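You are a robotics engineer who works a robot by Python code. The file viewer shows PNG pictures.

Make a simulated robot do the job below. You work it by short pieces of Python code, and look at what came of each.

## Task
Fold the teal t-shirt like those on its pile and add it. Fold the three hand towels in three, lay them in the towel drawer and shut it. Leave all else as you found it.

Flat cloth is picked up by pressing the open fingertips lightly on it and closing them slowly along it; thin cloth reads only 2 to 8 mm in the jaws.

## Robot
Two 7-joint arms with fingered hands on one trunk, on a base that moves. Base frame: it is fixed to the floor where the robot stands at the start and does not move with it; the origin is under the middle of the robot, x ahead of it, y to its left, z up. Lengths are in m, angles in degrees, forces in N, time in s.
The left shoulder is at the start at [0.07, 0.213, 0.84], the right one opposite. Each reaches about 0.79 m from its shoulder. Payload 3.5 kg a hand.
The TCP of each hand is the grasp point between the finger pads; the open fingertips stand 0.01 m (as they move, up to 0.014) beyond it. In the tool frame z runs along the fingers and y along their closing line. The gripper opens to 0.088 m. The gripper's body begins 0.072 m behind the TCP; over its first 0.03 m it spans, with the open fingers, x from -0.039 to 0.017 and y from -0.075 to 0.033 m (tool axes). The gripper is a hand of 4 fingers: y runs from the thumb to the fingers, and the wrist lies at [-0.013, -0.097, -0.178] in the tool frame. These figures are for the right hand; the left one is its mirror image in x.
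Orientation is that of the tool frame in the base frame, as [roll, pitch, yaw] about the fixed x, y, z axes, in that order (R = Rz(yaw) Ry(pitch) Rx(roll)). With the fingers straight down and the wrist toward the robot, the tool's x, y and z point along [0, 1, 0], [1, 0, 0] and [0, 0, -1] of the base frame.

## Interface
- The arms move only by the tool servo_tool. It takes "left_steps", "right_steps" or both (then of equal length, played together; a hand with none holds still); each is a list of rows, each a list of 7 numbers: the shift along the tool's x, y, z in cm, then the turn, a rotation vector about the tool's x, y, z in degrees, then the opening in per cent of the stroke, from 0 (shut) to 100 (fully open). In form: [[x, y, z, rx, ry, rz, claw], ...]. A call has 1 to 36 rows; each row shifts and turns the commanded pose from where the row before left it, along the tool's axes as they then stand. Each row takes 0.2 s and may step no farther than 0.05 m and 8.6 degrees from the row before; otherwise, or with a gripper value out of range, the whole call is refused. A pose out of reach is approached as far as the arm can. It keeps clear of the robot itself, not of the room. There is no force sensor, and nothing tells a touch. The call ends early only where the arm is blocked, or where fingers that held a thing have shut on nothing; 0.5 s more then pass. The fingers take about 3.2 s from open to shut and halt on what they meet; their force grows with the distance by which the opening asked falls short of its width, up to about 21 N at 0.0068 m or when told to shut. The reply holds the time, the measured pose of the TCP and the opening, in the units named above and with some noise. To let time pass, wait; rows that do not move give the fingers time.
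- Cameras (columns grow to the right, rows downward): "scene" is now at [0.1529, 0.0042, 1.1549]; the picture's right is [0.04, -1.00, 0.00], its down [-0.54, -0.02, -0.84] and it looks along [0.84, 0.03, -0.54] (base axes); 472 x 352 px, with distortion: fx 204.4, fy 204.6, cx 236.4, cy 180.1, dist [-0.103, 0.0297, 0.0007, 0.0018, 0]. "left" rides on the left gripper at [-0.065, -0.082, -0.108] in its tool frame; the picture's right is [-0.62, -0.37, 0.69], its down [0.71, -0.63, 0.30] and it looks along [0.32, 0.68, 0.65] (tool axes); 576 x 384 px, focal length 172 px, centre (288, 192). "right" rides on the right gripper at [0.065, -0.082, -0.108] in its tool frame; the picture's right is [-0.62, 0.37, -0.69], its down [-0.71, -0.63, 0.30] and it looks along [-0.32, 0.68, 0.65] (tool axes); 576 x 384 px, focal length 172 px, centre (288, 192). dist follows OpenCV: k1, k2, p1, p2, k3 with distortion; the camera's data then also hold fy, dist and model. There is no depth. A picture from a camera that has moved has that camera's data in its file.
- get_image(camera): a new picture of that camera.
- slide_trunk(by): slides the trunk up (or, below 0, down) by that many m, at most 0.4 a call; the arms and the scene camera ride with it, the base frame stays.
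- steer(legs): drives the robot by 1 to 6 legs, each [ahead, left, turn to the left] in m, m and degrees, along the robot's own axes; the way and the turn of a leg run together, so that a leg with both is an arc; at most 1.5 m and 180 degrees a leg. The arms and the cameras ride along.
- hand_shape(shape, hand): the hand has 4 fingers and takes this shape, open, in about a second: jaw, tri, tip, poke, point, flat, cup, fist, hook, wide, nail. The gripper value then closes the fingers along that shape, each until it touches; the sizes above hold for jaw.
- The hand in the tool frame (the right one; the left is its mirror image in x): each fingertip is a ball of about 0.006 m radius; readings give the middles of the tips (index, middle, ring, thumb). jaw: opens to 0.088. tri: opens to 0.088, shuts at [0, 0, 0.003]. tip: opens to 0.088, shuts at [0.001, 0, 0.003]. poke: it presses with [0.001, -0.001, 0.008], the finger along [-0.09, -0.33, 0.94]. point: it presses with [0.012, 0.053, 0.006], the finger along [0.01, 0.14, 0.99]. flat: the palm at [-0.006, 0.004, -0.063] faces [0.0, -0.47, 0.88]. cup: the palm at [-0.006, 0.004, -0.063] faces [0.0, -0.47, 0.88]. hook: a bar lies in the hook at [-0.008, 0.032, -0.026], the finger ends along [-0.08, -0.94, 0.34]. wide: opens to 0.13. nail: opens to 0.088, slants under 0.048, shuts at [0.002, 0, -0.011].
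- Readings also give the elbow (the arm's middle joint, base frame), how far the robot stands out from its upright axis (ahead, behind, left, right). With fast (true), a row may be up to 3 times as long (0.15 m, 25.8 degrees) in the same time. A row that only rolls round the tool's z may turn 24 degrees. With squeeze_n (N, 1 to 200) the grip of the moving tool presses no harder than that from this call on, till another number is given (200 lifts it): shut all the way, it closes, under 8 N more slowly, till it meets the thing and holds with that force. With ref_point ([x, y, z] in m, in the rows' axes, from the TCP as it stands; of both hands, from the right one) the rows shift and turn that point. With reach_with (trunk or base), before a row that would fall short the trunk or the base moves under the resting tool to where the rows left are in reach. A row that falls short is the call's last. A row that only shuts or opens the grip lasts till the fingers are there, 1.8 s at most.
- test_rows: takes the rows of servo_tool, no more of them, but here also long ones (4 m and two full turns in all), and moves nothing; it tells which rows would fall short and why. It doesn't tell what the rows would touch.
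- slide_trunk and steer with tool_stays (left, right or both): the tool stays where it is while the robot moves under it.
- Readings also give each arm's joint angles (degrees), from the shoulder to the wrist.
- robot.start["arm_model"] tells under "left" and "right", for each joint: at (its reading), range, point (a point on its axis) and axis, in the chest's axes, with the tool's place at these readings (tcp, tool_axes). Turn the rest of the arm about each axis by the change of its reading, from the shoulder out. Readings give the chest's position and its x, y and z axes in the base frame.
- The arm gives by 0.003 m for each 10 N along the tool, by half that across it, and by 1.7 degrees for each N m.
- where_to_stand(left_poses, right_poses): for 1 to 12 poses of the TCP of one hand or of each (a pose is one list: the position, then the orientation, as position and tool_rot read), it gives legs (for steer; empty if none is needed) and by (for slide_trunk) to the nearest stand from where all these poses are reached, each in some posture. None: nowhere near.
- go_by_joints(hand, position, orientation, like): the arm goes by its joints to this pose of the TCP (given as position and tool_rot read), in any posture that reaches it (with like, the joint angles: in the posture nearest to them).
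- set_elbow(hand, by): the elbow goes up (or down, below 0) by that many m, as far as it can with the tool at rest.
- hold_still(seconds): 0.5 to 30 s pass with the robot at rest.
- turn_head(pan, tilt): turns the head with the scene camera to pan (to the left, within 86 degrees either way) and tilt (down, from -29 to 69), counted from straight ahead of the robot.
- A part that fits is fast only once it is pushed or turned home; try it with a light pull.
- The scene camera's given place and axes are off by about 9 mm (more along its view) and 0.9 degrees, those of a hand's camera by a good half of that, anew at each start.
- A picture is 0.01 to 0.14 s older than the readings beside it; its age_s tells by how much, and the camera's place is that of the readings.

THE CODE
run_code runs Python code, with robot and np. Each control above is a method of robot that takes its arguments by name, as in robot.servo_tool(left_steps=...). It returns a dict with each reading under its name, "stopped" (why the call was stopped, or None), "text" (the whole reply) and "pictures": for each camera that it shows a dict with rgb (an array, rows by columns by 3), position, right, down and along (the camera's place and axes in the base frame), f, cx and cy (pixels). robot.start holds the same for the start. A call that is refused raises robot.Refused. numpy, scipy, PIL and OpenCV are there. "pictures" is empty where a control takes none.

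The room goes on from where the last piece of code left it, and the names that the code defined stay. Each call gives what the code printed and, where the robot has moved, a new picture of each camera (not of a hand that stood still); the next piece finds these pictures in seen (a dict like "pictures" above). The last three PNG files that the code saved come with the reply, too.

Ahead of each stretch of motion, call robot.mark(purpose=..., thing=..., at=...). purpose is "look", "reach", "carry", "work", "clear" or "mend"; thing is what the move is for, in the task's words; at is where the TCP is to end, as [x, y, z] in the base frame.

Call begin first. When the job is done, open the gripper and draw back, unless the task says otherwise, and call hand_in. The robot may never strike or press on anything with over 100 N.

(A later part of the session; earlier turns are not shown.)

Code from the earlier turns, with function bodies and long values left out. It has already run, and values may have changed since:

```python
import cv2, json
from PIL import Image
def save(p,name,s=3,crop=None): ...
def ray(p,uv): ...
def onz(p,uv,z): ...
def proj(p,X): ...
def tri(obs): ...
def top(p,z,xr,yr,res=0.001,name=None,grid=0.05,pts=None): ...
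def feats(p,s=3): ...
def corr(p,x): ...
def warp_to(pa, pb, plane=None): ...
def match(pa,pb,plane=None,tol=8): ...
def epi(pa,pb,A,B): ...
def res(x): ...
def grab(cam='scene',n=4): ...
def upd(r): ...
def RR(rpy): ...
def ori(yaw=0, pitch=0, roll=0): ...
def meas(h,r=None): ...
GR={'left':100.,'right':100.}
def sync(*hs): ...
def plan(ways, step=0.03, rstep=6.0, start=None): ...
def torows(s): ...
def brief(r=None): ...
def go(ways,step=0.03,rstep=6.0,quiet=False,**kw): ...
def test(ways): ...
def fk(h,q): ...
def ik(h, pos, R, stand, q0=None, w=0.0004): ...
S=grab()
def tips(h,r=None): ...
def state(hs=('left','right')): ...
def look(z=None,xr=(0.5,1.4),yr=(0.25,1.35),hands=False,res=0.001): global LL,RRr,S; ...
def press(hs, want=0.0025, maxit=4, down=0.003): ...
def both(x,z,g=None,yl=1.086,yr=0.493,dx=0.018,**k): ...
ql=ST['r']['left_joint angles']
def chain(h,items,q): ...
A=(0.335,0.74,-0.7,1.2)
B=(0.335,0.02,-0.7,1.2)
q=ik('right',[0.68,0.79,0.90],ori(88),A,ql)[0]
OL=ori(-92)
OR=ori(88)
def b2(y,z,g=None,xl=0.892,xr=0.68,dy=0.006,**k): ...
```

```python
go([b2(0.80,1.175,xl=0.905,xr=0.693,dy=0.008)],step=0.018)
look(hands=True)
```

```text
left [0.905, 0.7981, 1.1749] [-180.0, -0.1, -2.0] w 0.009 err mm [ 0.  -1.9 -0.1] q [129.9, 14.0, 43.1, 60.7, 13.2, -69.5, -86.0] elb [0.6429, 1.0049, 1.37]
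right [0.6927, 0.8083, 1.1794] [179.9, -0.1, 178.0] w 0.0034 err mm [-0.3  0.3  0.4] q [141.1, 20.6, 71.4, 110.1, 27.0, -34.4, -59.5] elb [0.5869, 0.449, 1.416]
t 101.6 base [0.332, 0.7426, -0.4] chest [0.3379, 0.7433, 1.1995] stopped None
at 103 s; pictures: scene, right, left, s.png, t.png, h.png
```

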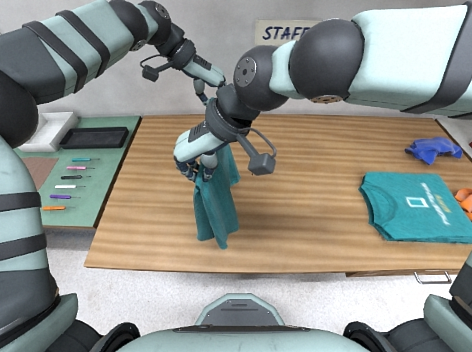

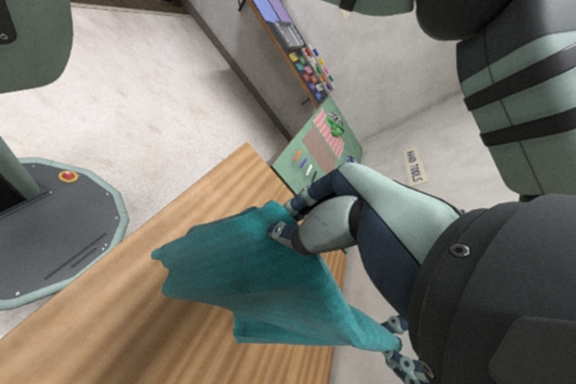

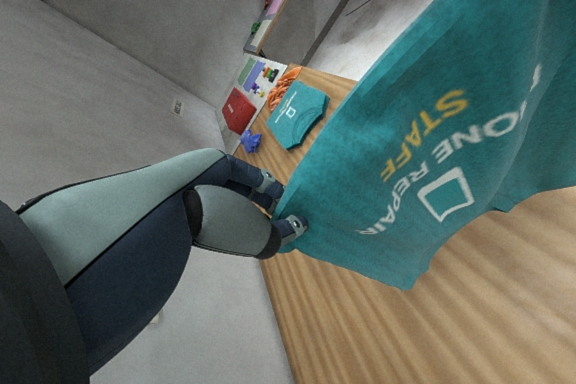

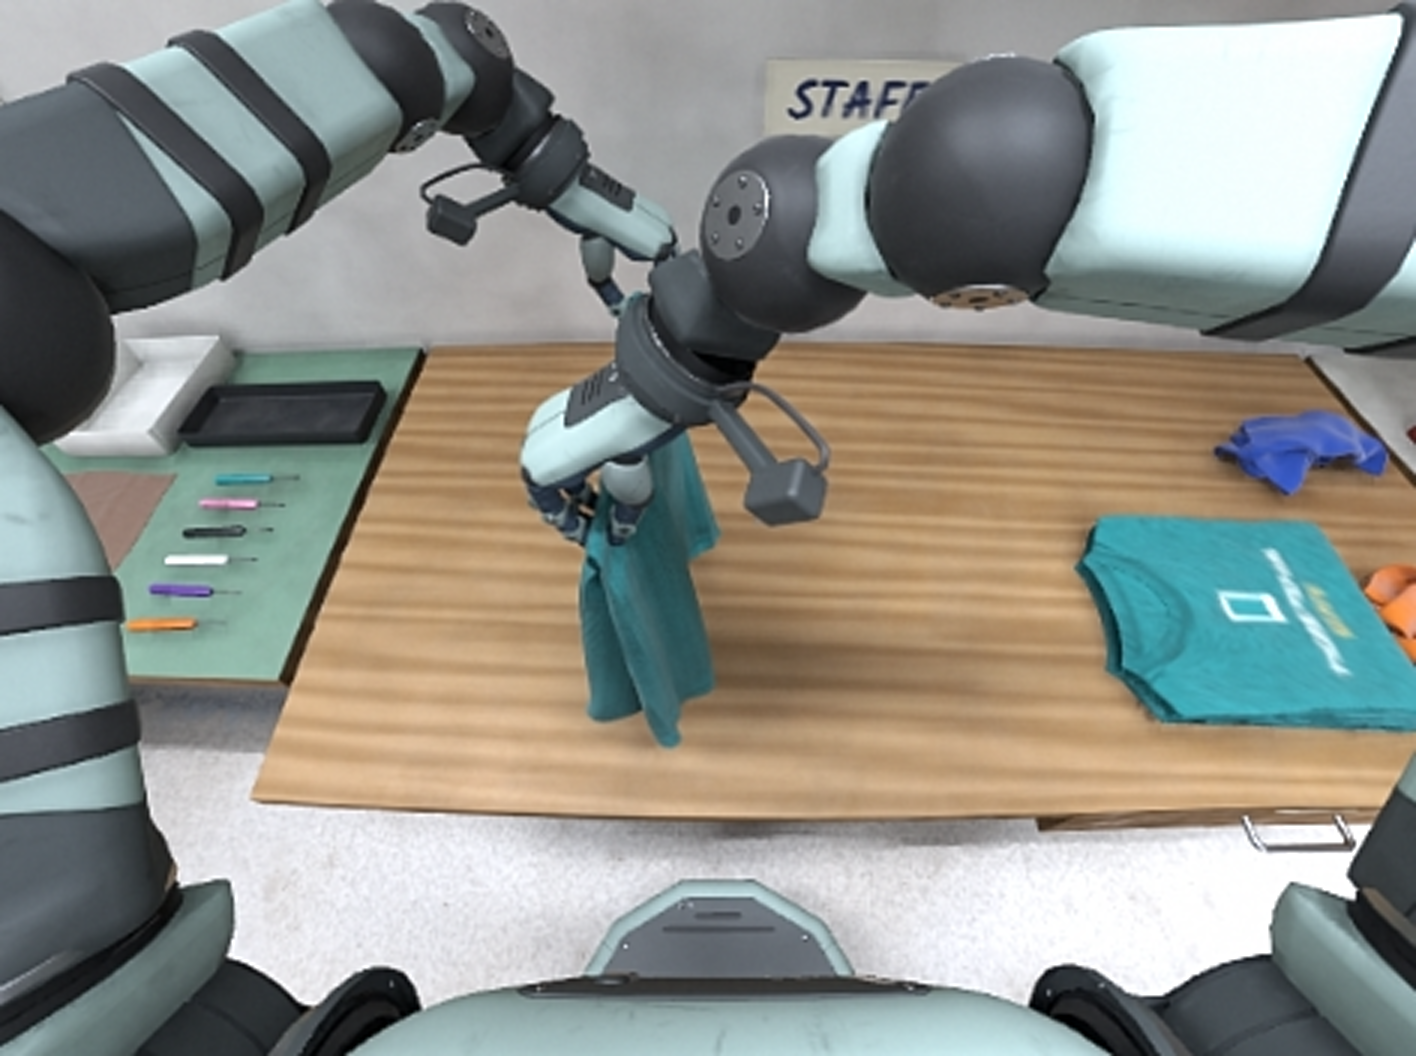

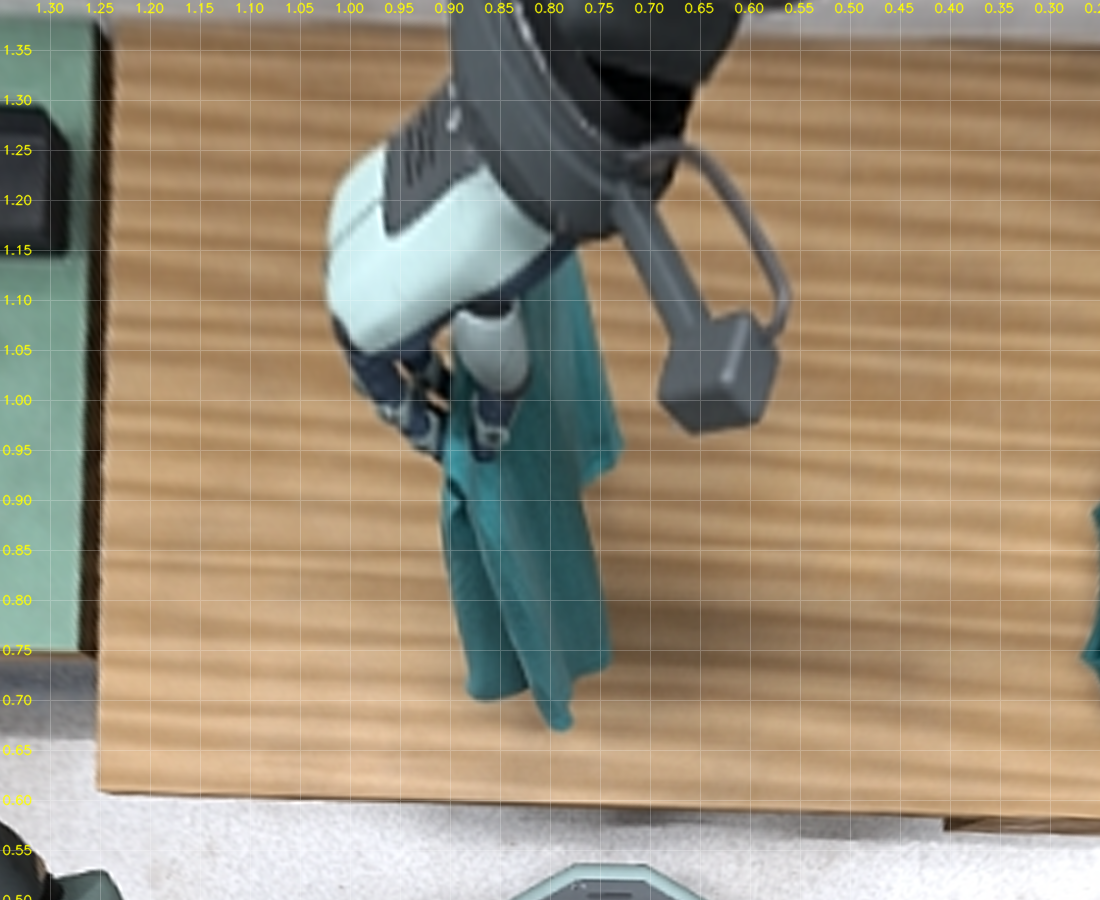

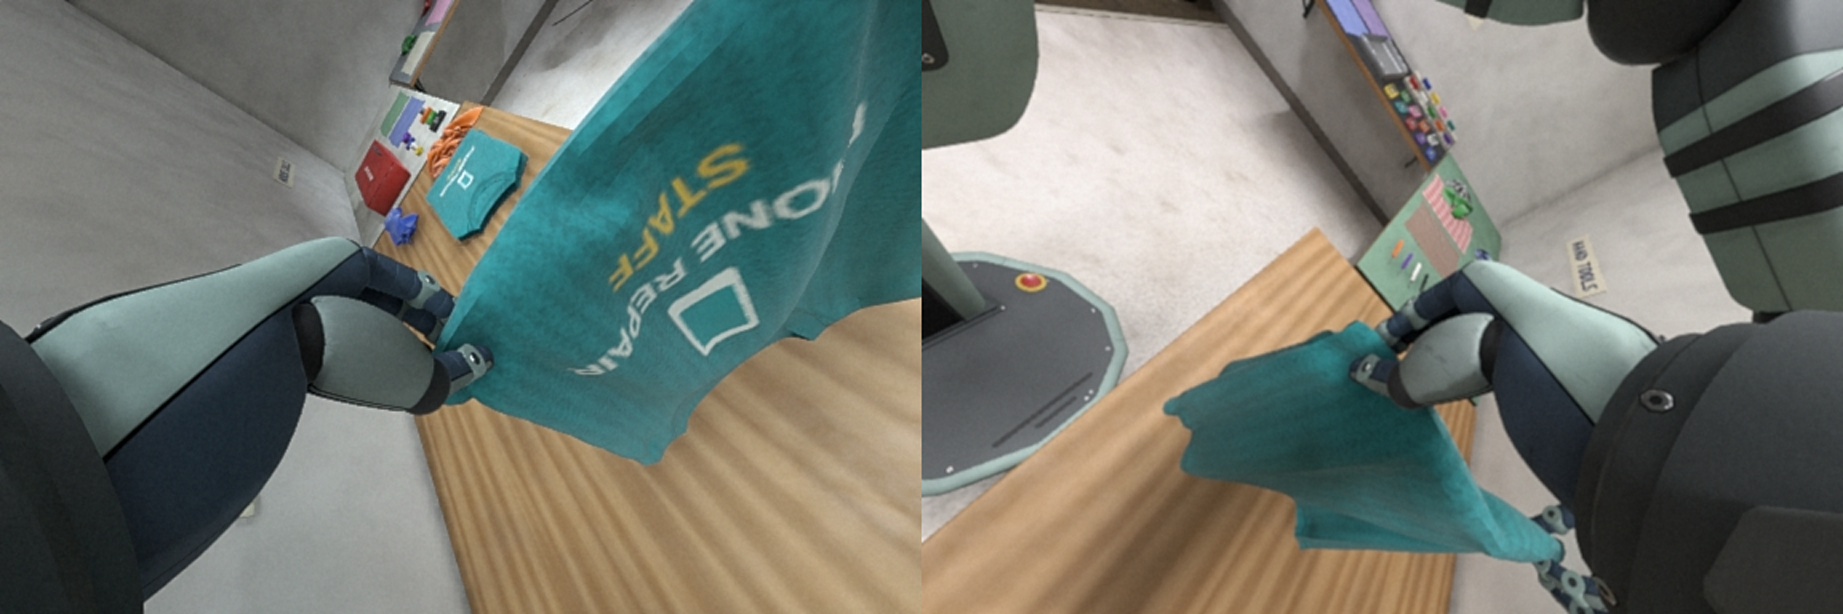

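```python
print(tri([(S,(670/3,745/3)),(RRr,((1165-921)/1.6,408/1.6))]))
print(tri([(S,(712/3,690/3)),(RRr,((1183-921)/1.6,466/1.6))]))
print(tri([(S,(718/3,540/3)),(RRr,((1299-921)/1.6,547/1.6))]))
robot.mark(purpose='carry',thing='teal t-shirt',at=[0.905,0.29,1.175])
upd(robot.steer(legs=[[0.003,-0.50,0]])); sync(); brief()
upd(robot.steer(legs=[[0.003,-0.19,0]],tool_stays='both')); sync(); brief()
look(hands=True,z=0.83,xr=(0.5,1.3),yr=(-0.4,0.6))
```

```text
(array([0.6597, 0.7842, 0.8373]), [0.0011, 0.0011])
(array([0.7247, 0.7422, 0.8242]), [0.0017, 0.0017])
(array([1.094 , 0.7259, 0.5864]), [0.0026, 0.0026])
left [0.9027, 0.2954, 1.1747] [-180.0, -0.1, -1.8] w 0.009 err mm [0. 0. 0.] q [129.9, 14.1, 43.2, 60.9, 13.3, -69.3, -86.0] elb [0.6409, 0.502, 1.3701]
right [0.6911, 0.3044, 1.1792] [-180.0, -0.2, 178.3] w 0.0034 err mm [0. 0. 0.] q [141.1, 20.5, 71.3, 110.0, 27.1, -34.6, -59.6] elb [0.5871, -0.0528, 1.4171]
t 107.0 base [0.3314, 0.2413, -0.4] chest [0.3363, 0.2382, 1.1998] stopped None
left [0.9025, 0.2962, 1.1741] [179.8, -0.1, -1.8] w 0.009 err mm [0. 0. 0.] q [133.1, 28.2, 25.9, 56.1, 5.2, -84.4, -97.1] elb [0.6179, 0.386, 1.363]
right [0.6906, 0.3051, 1.1782] [-179.8, -0.1, 178.3] w 0.0034 err mm [0. 0. 0.] q [138.0, -15.2, 74.0, 74.5, 24.2, -38.4, -51.3] elb [0.594, -0.063, 1.401]
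t 111.6 base [0.3356, 0.0462, -0.2] chest [0.3375, 0.0498, 1.1998] stopped None
at 113 s; pictures: scene, right, left, s.png, t.png, h.png
```

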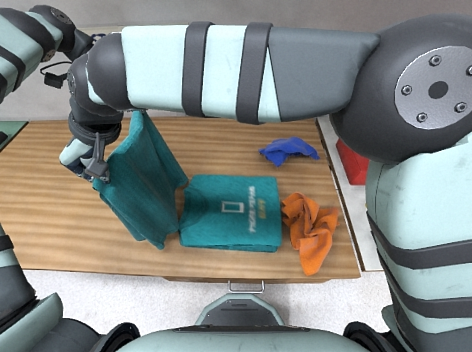

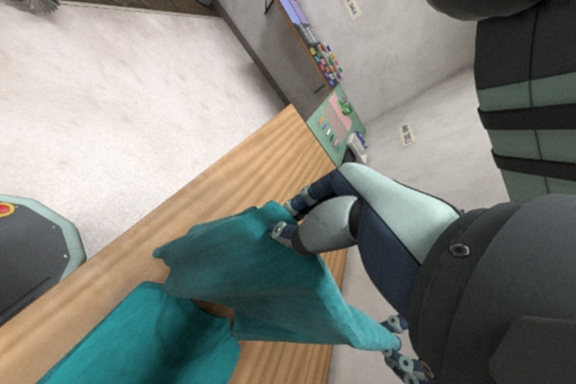

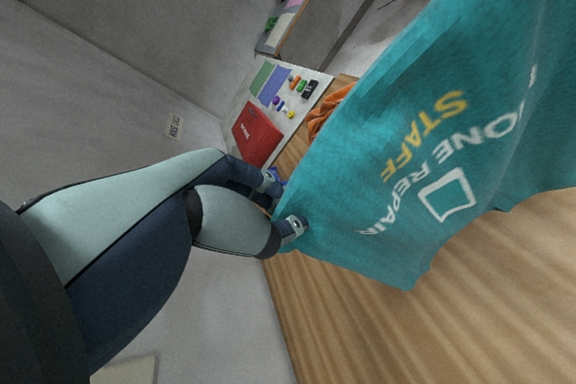

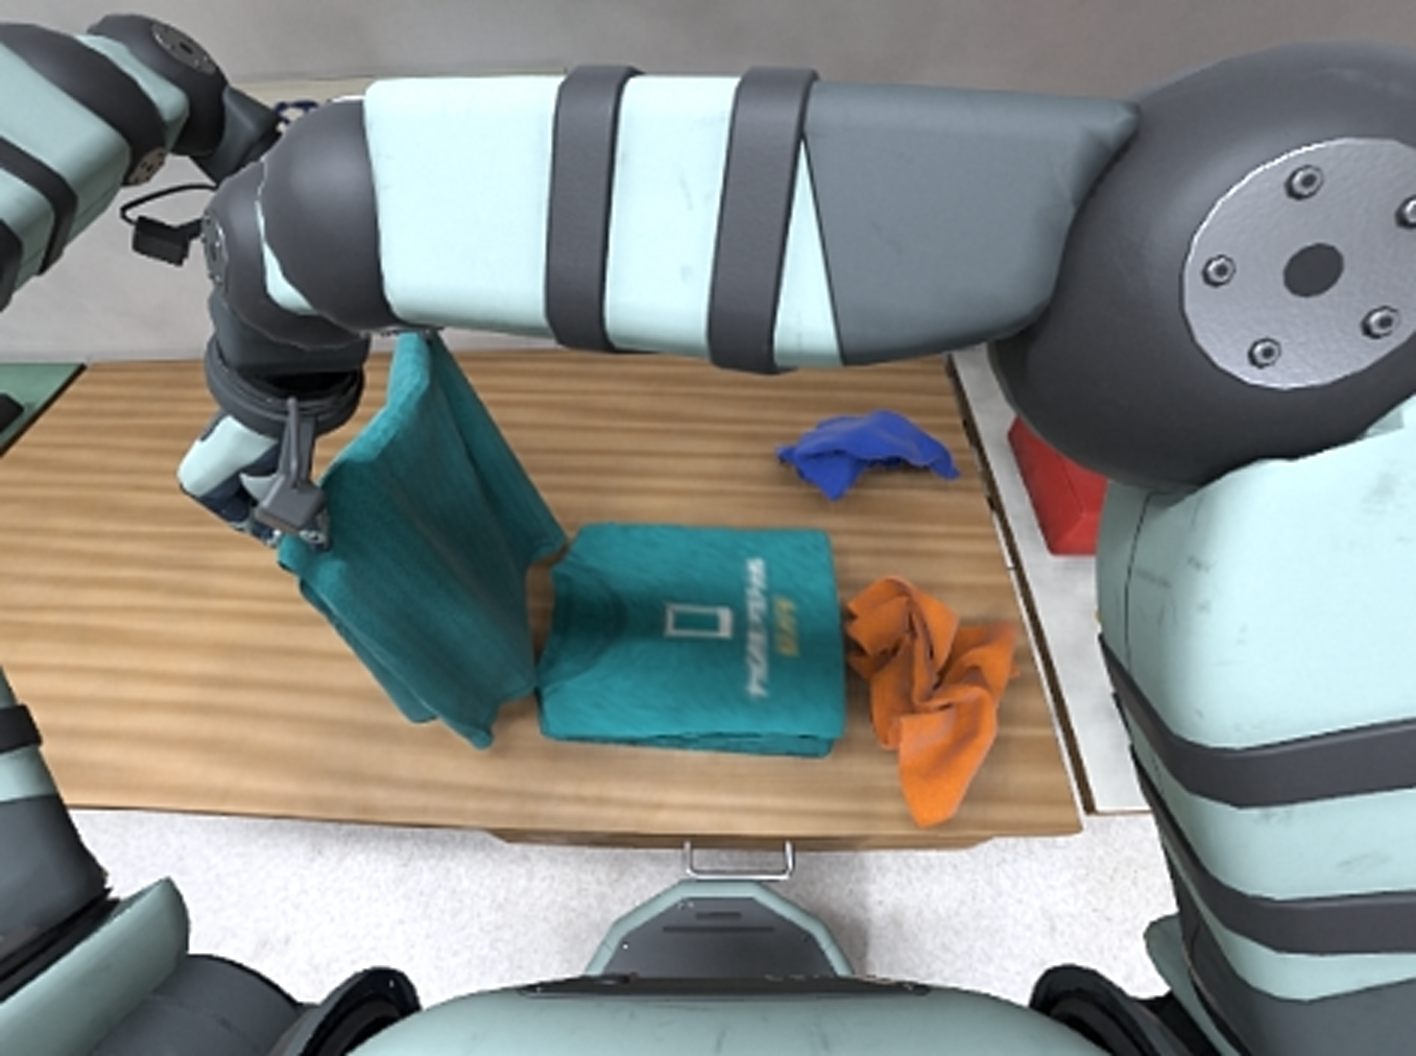

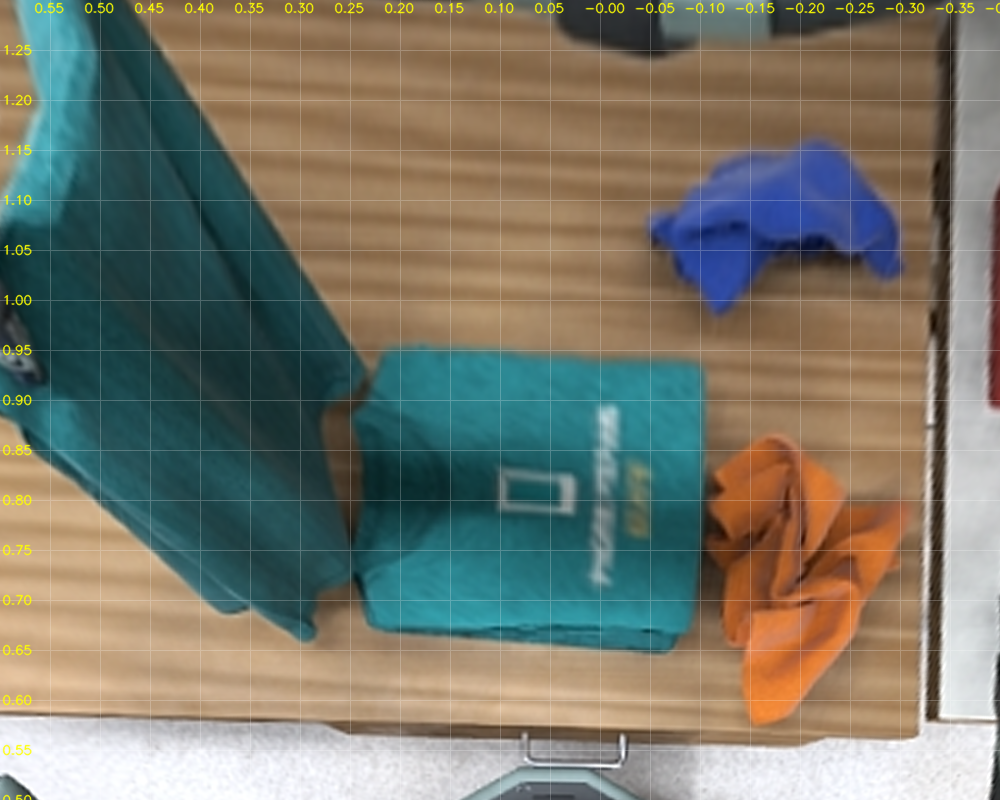

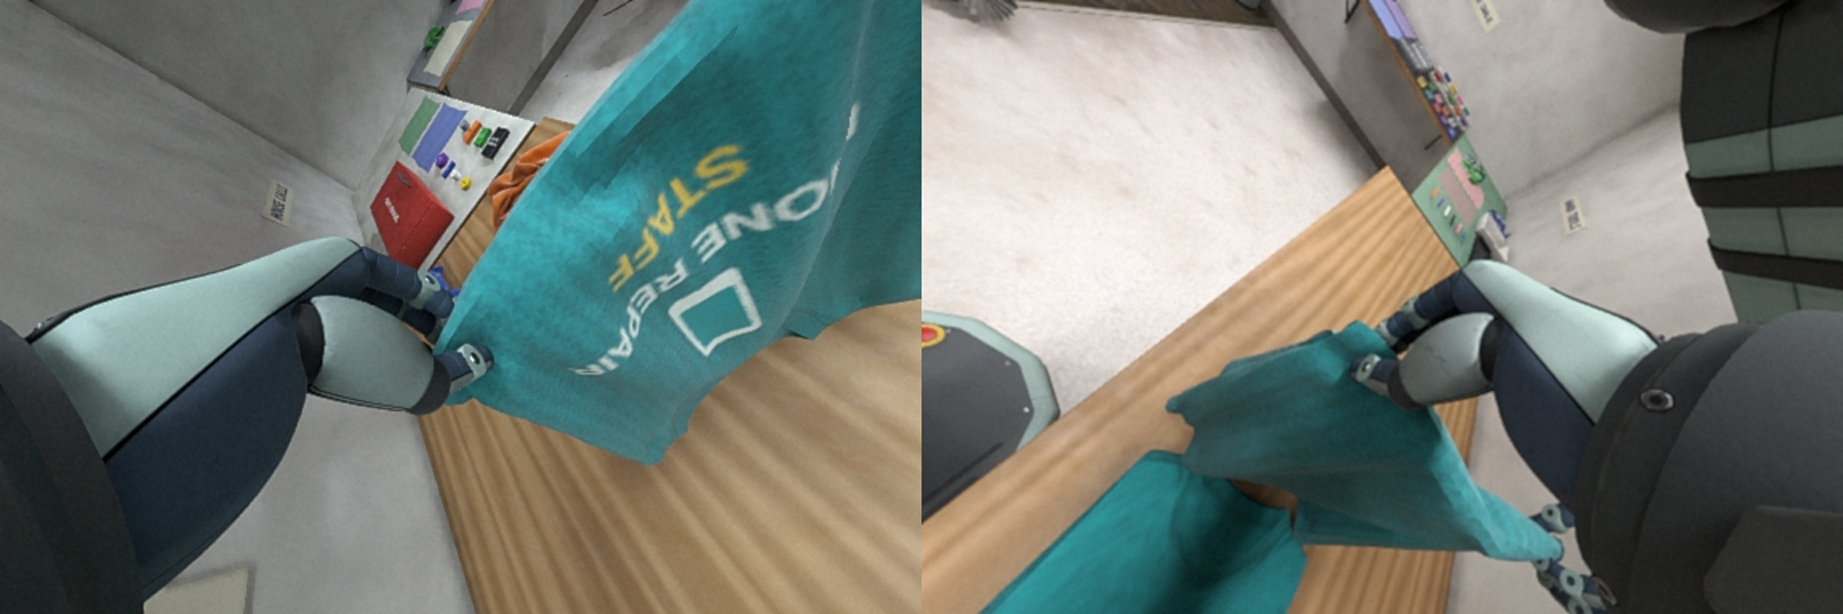

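```python
robot.mark(purpose='carry',thing='teal t-shirt',at=[0.906,-0.085,0.858])
def b3(y,z,xm,g=None,**k): return b2(y,z,g,xl=xm+0.106,xr=xm-0.106,dy=0.009,**k)
W=[b3(0.25,1.178,0.811,step=0.014),b3(0.20,1.145,0.810),b3(0.06,1.005,0.805),b3(-0.05,0.892,0.801),b3(-0.083,0.86,0.80,step=0.012)]
t=test(W)
if 'every row' in t['text']:
    go(W,step=0.02)
    look(hands=True,z=0.845,xr=(0.5,1.3),yr=(-0.4,0.6))
```

```text
every row is in reach
left fingertips at the last pose, as now bent (base frame): [[0.9, -0.094, 0.856], [0.915, -0.094, 0.857], [0.929, -0.092, 0.858], [0.905, -0.078, 0.858]]
right fingertips at the last pose, as now bent (base frame): [[0.693, -0.066, 0.86], [0.703, -0.067, 0.862], [0.718, -0.071, 0.863], [0.695, -0.082, 0.862]]
left [0.9058, -0.0855, 0.8607] [-179.9, -0.2, -1.8] w 0.009 err mm [-0.2 -2.5  0.7] q [81.2, -19.6, 35.1, 18.3, 2.2, -53.8, -82.6] elb [0.6701, 0.1428, 1.135]
right [0.694, -0.0752, 0.8643] [-179.8, -0.1, 178.3] w 0.0031 err mm [-0.  -1.2  0.3] q [112.4, 40.9, 30.7, 121.8, 9.0, -6.4, -109.5] elb [0.6249, -0.3499, 1.2661]
t 119.7 base [0.3356, 0.0462, -0.2] chest [0.3378, 0.0457, 1.1999] stopped None
at 121 s; pictures: scene, right, left, s.png, t.png, h.png
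```

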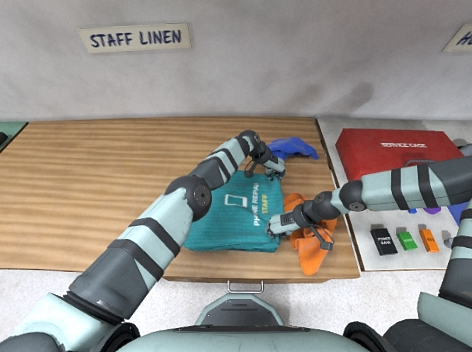

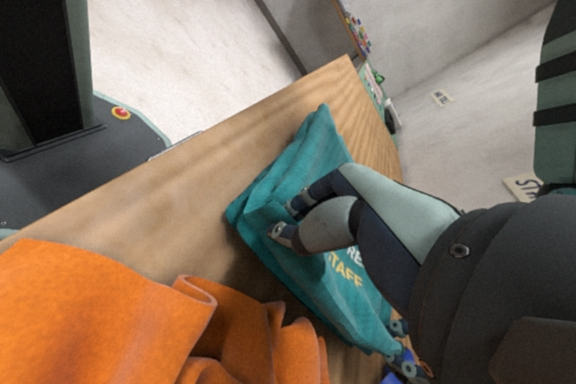

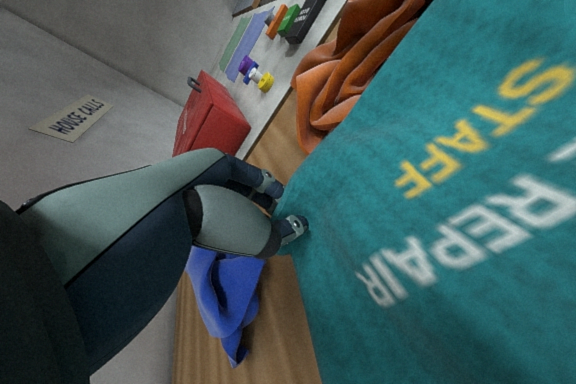

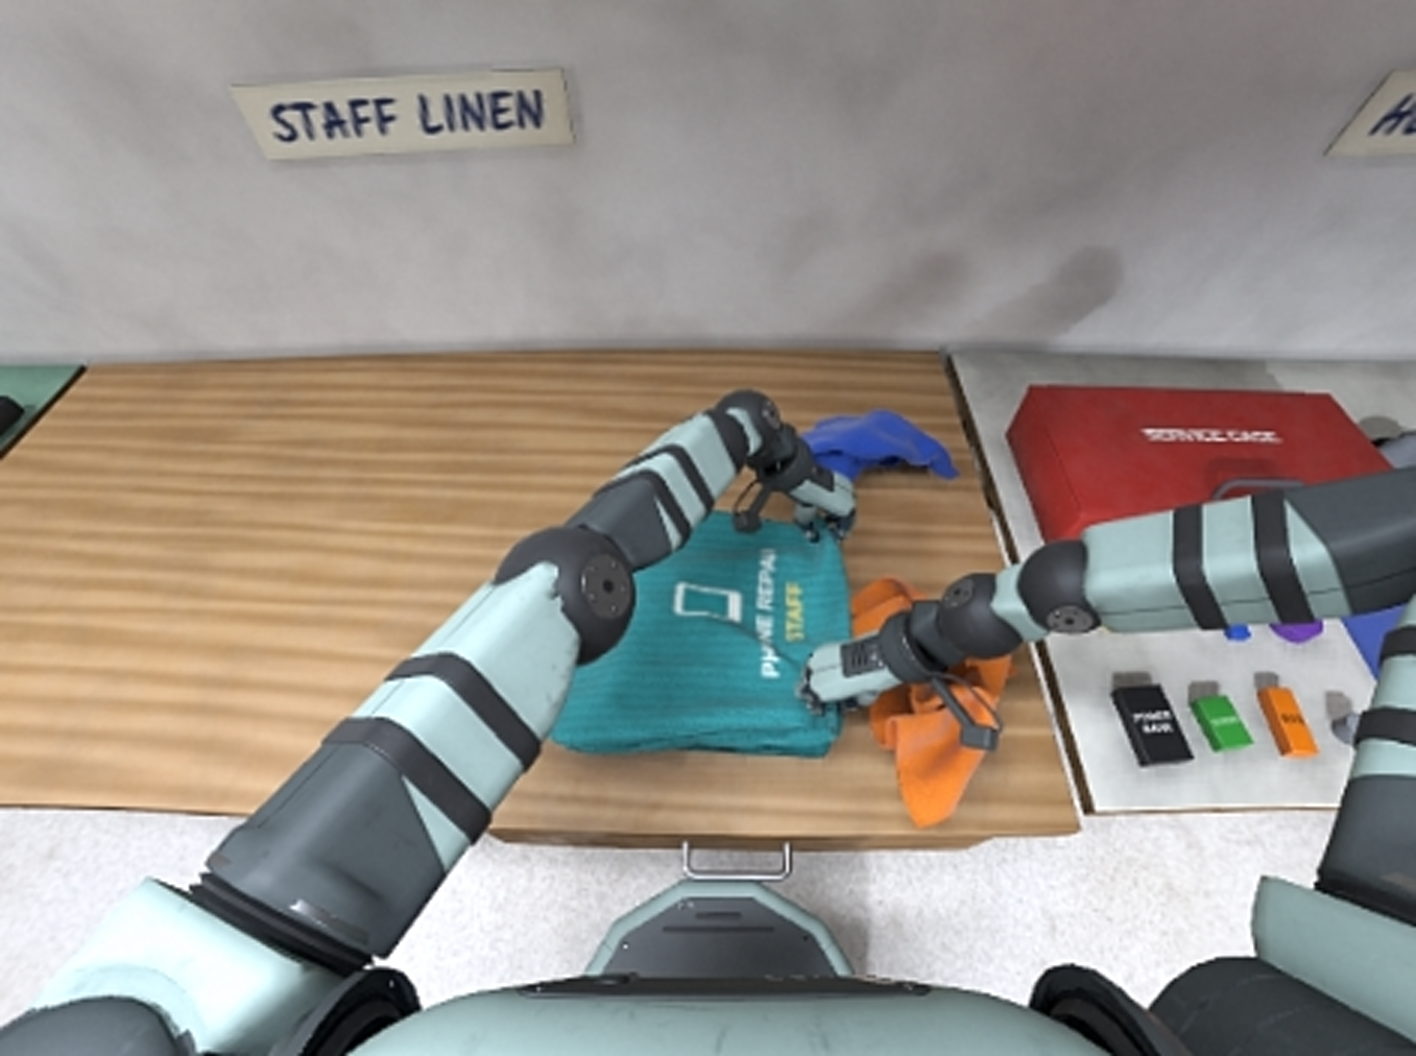

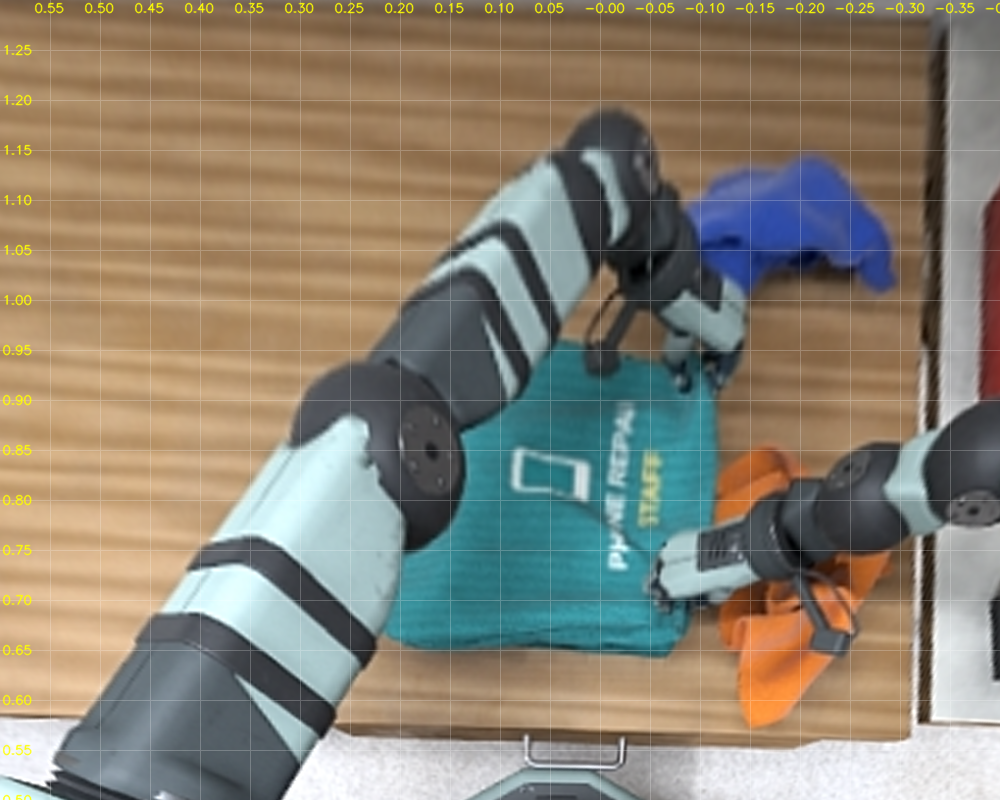

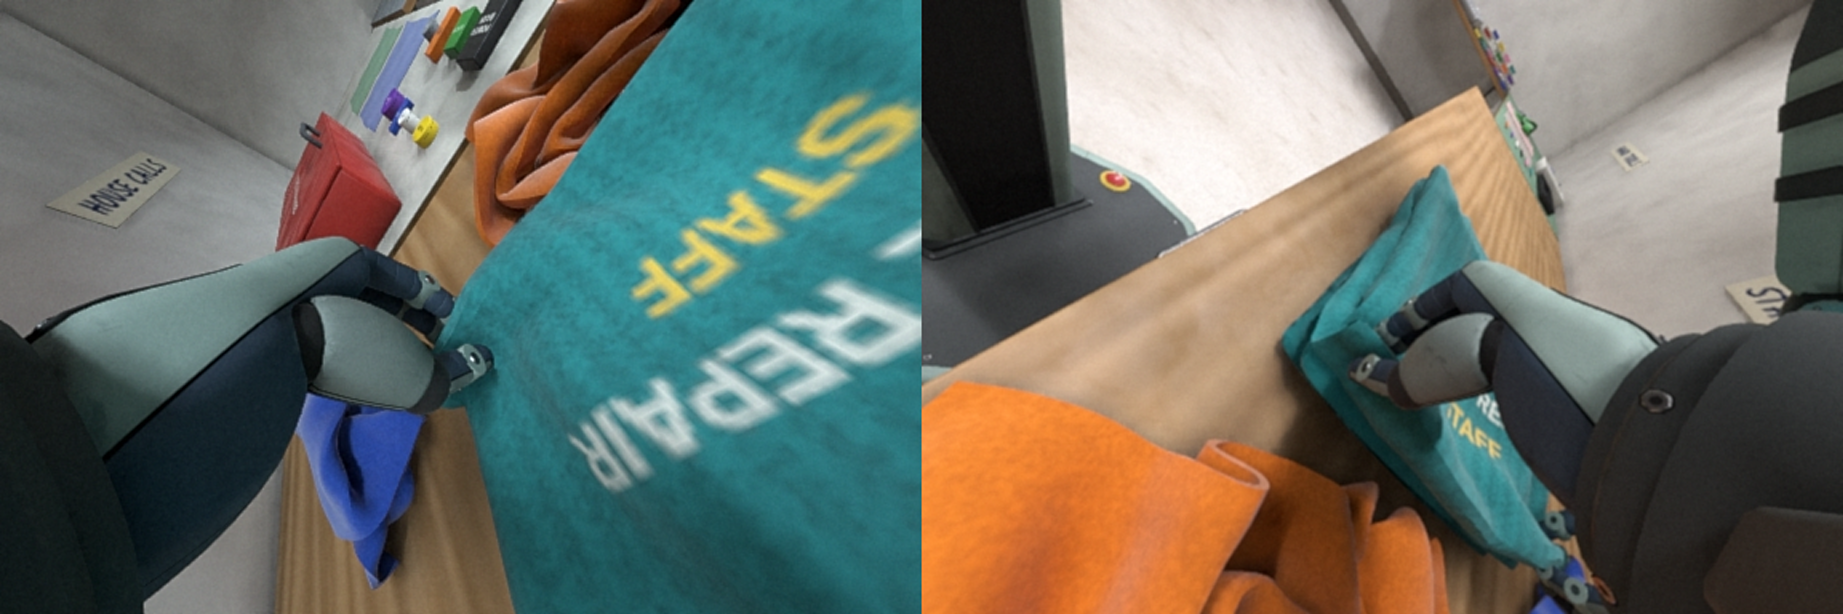

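```python
robot.mark(purpose='clear',thing='teal t-shirt',at=[0.72,0.33,0.98])
go([dict(left=([0.906,-0.089,0.861],None,45),right=([0.694,-0.088,0.865],None,45),n=7),
    dict(left=([0.903,-0.087,0.915],None,60),right=([0.694,-0.088,0.92],None,60),step=0.014),
    dict(left=([0.86,0.0,0.97],ori(-70),80),right=([0.67,-0.14,0.97],ori(66),80)),
    dict(left=([0.74,0.36,0.98],ori(-10),80),right=([0.62,-0.32,0.99],ori(10),80))],step=0.04,rstep=8)
look(hands=True,z=0.845,xr=(0.5,1.3),yr=(-0.4,0.4),res=0.0007)
```

```text
!! time: 124.7
left_position: [0.8226, 0.1066, 0.9734]
left_tool_rot: [179.6, -0.1, 38.0]
left_gripper_width: 0.0706
left_shape: jaw
left_fingertips: [[-0.0055, 0.0409, 0.0041], [0.0085, 0.0412, 0.0034], [0.0228, 0.0409, -0.0007], [-0.0002, -0.0426, 0.0021]]
left_joint angles: [128.7, 23.7, 34.0, 113.1, 10.7, 0.8, -56.6]
left_elbow: [0.6369, 0.361, 1.353]
right_position: [0.6609, -0.1867, 0.9733]
right_tool_rot: [-180.0, -0.4, 142.2]
right_gripper_width: 0.0711
right_shape: jaw
right_fingertips: [[0.0053, 0.0407, 0.0021], [-0.0092, 0.0404, 0.0037], [-0.0248, 0.0417, 0.0017], [-0.0008, -0.0418, 0.0034]]
right_joint angles: [167.3, 94.3, 19.1, 144.0, 60.0, -2.3, -88.2]
right_elbow: [0.4241, -0.46
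left [0.8226, 0.1066, 0.9734] [179.6, -0.1, 38.0] w 0.0706 err mm [  82.6 -253.4   -6.6] q [128.7, 23.7, 34.0, 113.1, 10.7, 0.8, -56.6] elb [0.6369, 0.361, 1.353]
right [0.6609, -0.1867, 0.9733] [-180.0, -0.4, 142.2] w 0.0711 err mm [ 40.9 133.3 -16.7] q [167.3, 94.3, 19.1, 144.0, 60.0, -2.3, -88.2] elb [0.4241, -0.4619, 1.1808]
t 124.7 base [0.3356, 0.0462, -0.2] chest [0.3371, 0.0465, 1.199] stopped None
at 125 s; pictures: scene, right, left, s.png, t.png, h.png
```

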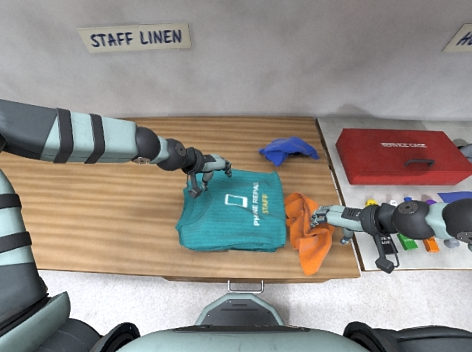

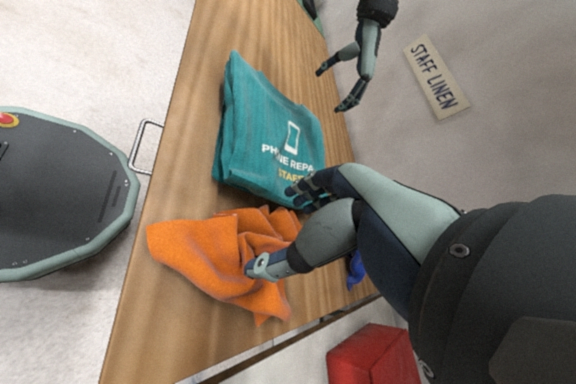

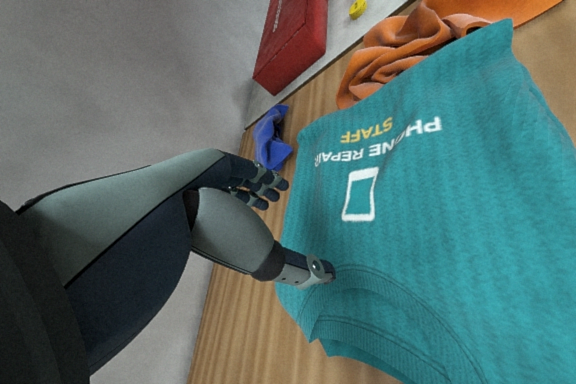

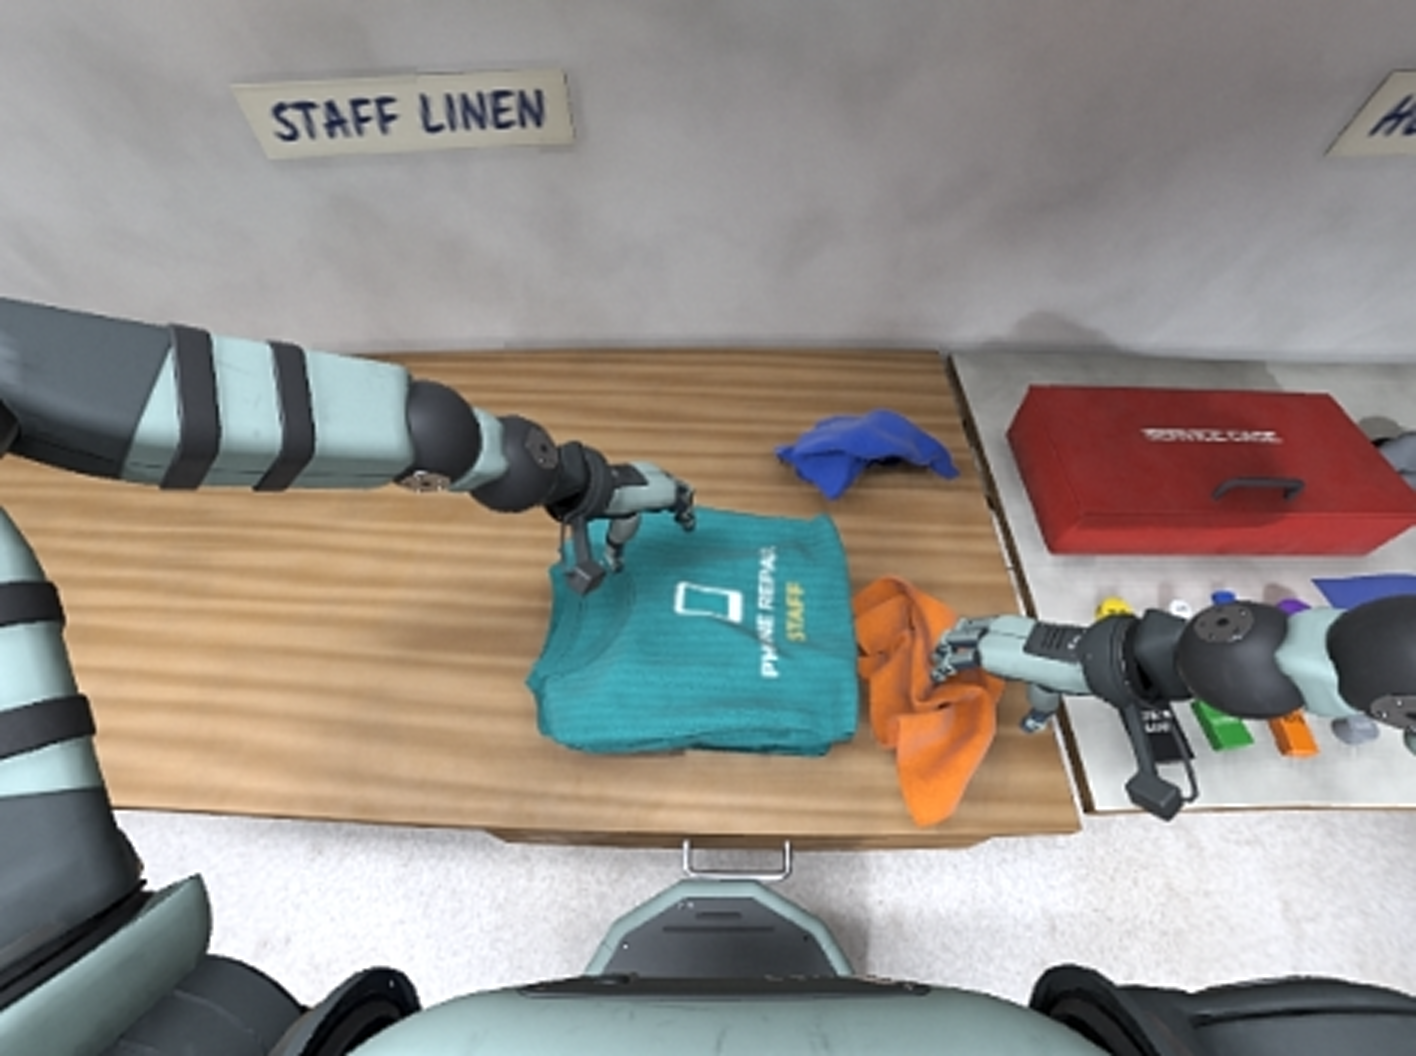

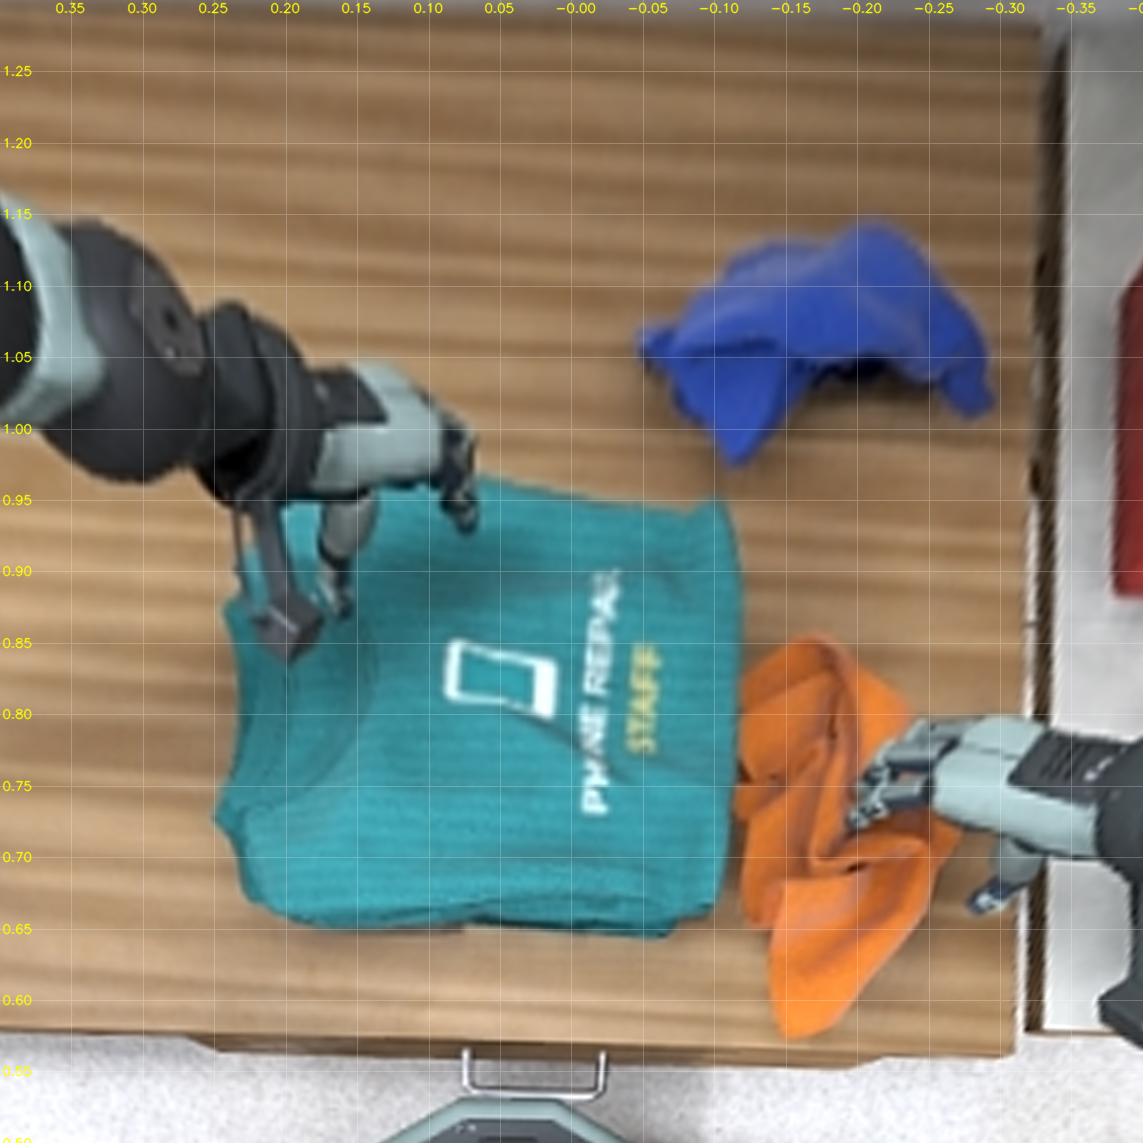

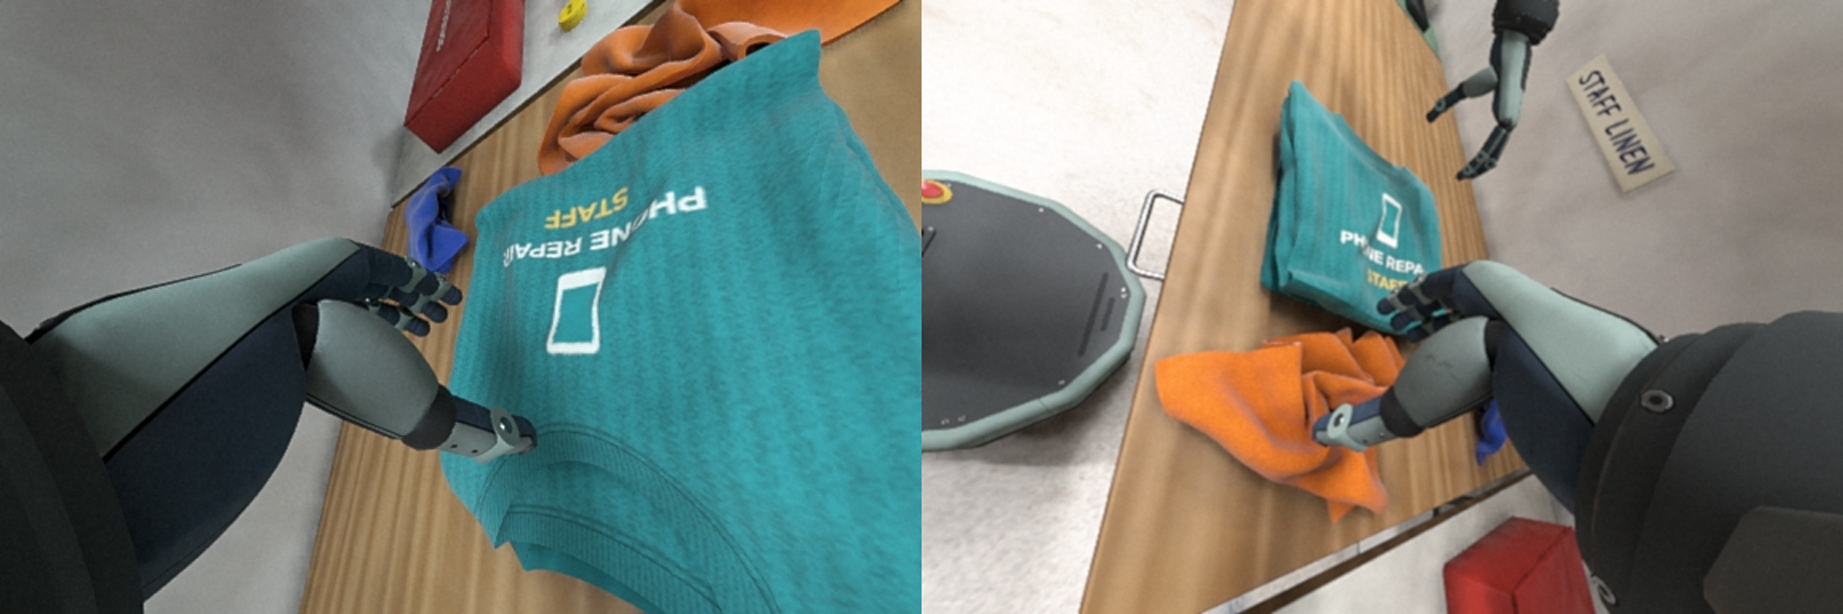

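```python
GR['left']=80;GR['right']=80
robot.mark(purpose='reach',thing='blue hand towel',at=[0.99,-0.29,0.85])
W=[dict(left=([0.85,0.12,0.98],ori(-45),80),right=([0.78,-0.22,0.98],ori(40),80)),dict(left=([0.90,0.10,0.96],ori(-45),80),right=([0.92,-0.29,0.97],ori(20),80))]
t=test(W)
if 'every row' in t['text']: go(W,step=0.035)
S=grab('scene',6);LL=grab('left',6);RRr=grab('right',6)
def zoom(p,X,name,half=70,s=7):
    u,v=proj(p,X)[0]; h,w=p['rgb'].shape[:2]
    x0=int(np.clip(u-half,0,w-2*half)); y0=int(np.clip(v-half,0,h-2*half))
    im=cv2.resize(p['rgb'][y0:y0+2*half,x0:x0+2*half],None,fx=s,fy=s,interpolation=cv2.INTER_CUBIC)
    st=10 if half<=80 else 20
    for x in range(int(np.ceil(x0/st)*st),x0+2*half,st):
        X_=int((x-x0+0.5)*s); cv2.line(im,(X_,0),(X_,8),(255,255,0),1); cv2.putText(im,str(x),(X_-12,22),0,0.4,(255,255,0),1,cv2.LINE_AA)
    for y in range(int(np.ceil(y0/st)*st),y0+2*half,st):
        Y_=int((y-y0+0.5)*s); cv2.line(im,(0,Y_),(8,Y_),(255,255,0),1); cv2.putText(im,str(y),(10,Y_+4),0,0.4,(255,255,0),1,cv2.LINE_AA)
    Image.fromarray(im).save(name); print(name,'origin',x0,y0,'scale',s)
    return lambda a,b:((a+0.5)/s-0.5+x0,(b+0.5)/s-0.5+y0)
B0=[1.06,-0.18,0.83]
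zs=zoom(S,B0,'s.png',45,11); zl=zoom(LL,B0,'l.png',70,7); zr=zoom(RRr,B0,'r.png',125,4)
```

```text
every row is in reach
left fingertips at the last pose, as now bent (base frame): [[0.925, 0.068, 0.956], [0.935, 0.078, 0.957], [0.945, 0.088, 0.96], [0.87, 0.131, 0.958]]
right fingertips at the last pose, as now bent (base frame): [[0.955, -0.272, 0.968], [0.96, -0.285, 0.967], [0.966, -0.299, 0.97], [0.879, -0.305, 0.968]]
left [0.9003, 0.1008, 0.9595] [-179.7, -0.1, 44.8] w 0.0706 err mm [ 0.3  0.8 -0.5] q [120.9, 16.7, 34.7, 93.9, 11.3, -5.5, -51.9] elb [0.664, 0.3261, 1.3271]
right [0.9195, -0.2906, 0.9704] [-180.0, -0.1, 110.0] w 0.0711 err mm [-0.5 -0.6  0.4] q [125.0, 49.8, 31.2, 87.9, 23.0, -10.9, -66.5] elb [0.5799, -0.383, 1.295]
t 127.6 base [0.3356, 0.0462, -0.2] chest [0.3383, 0.0458, 1.1991] stopped None
s.png origin 244 107 scale 11
l.png origin 230 43 scale 7
r.png origin 125 28 scale 4
at 128 s; pictures: scene, right, left, s.png, l.png, r.png
```

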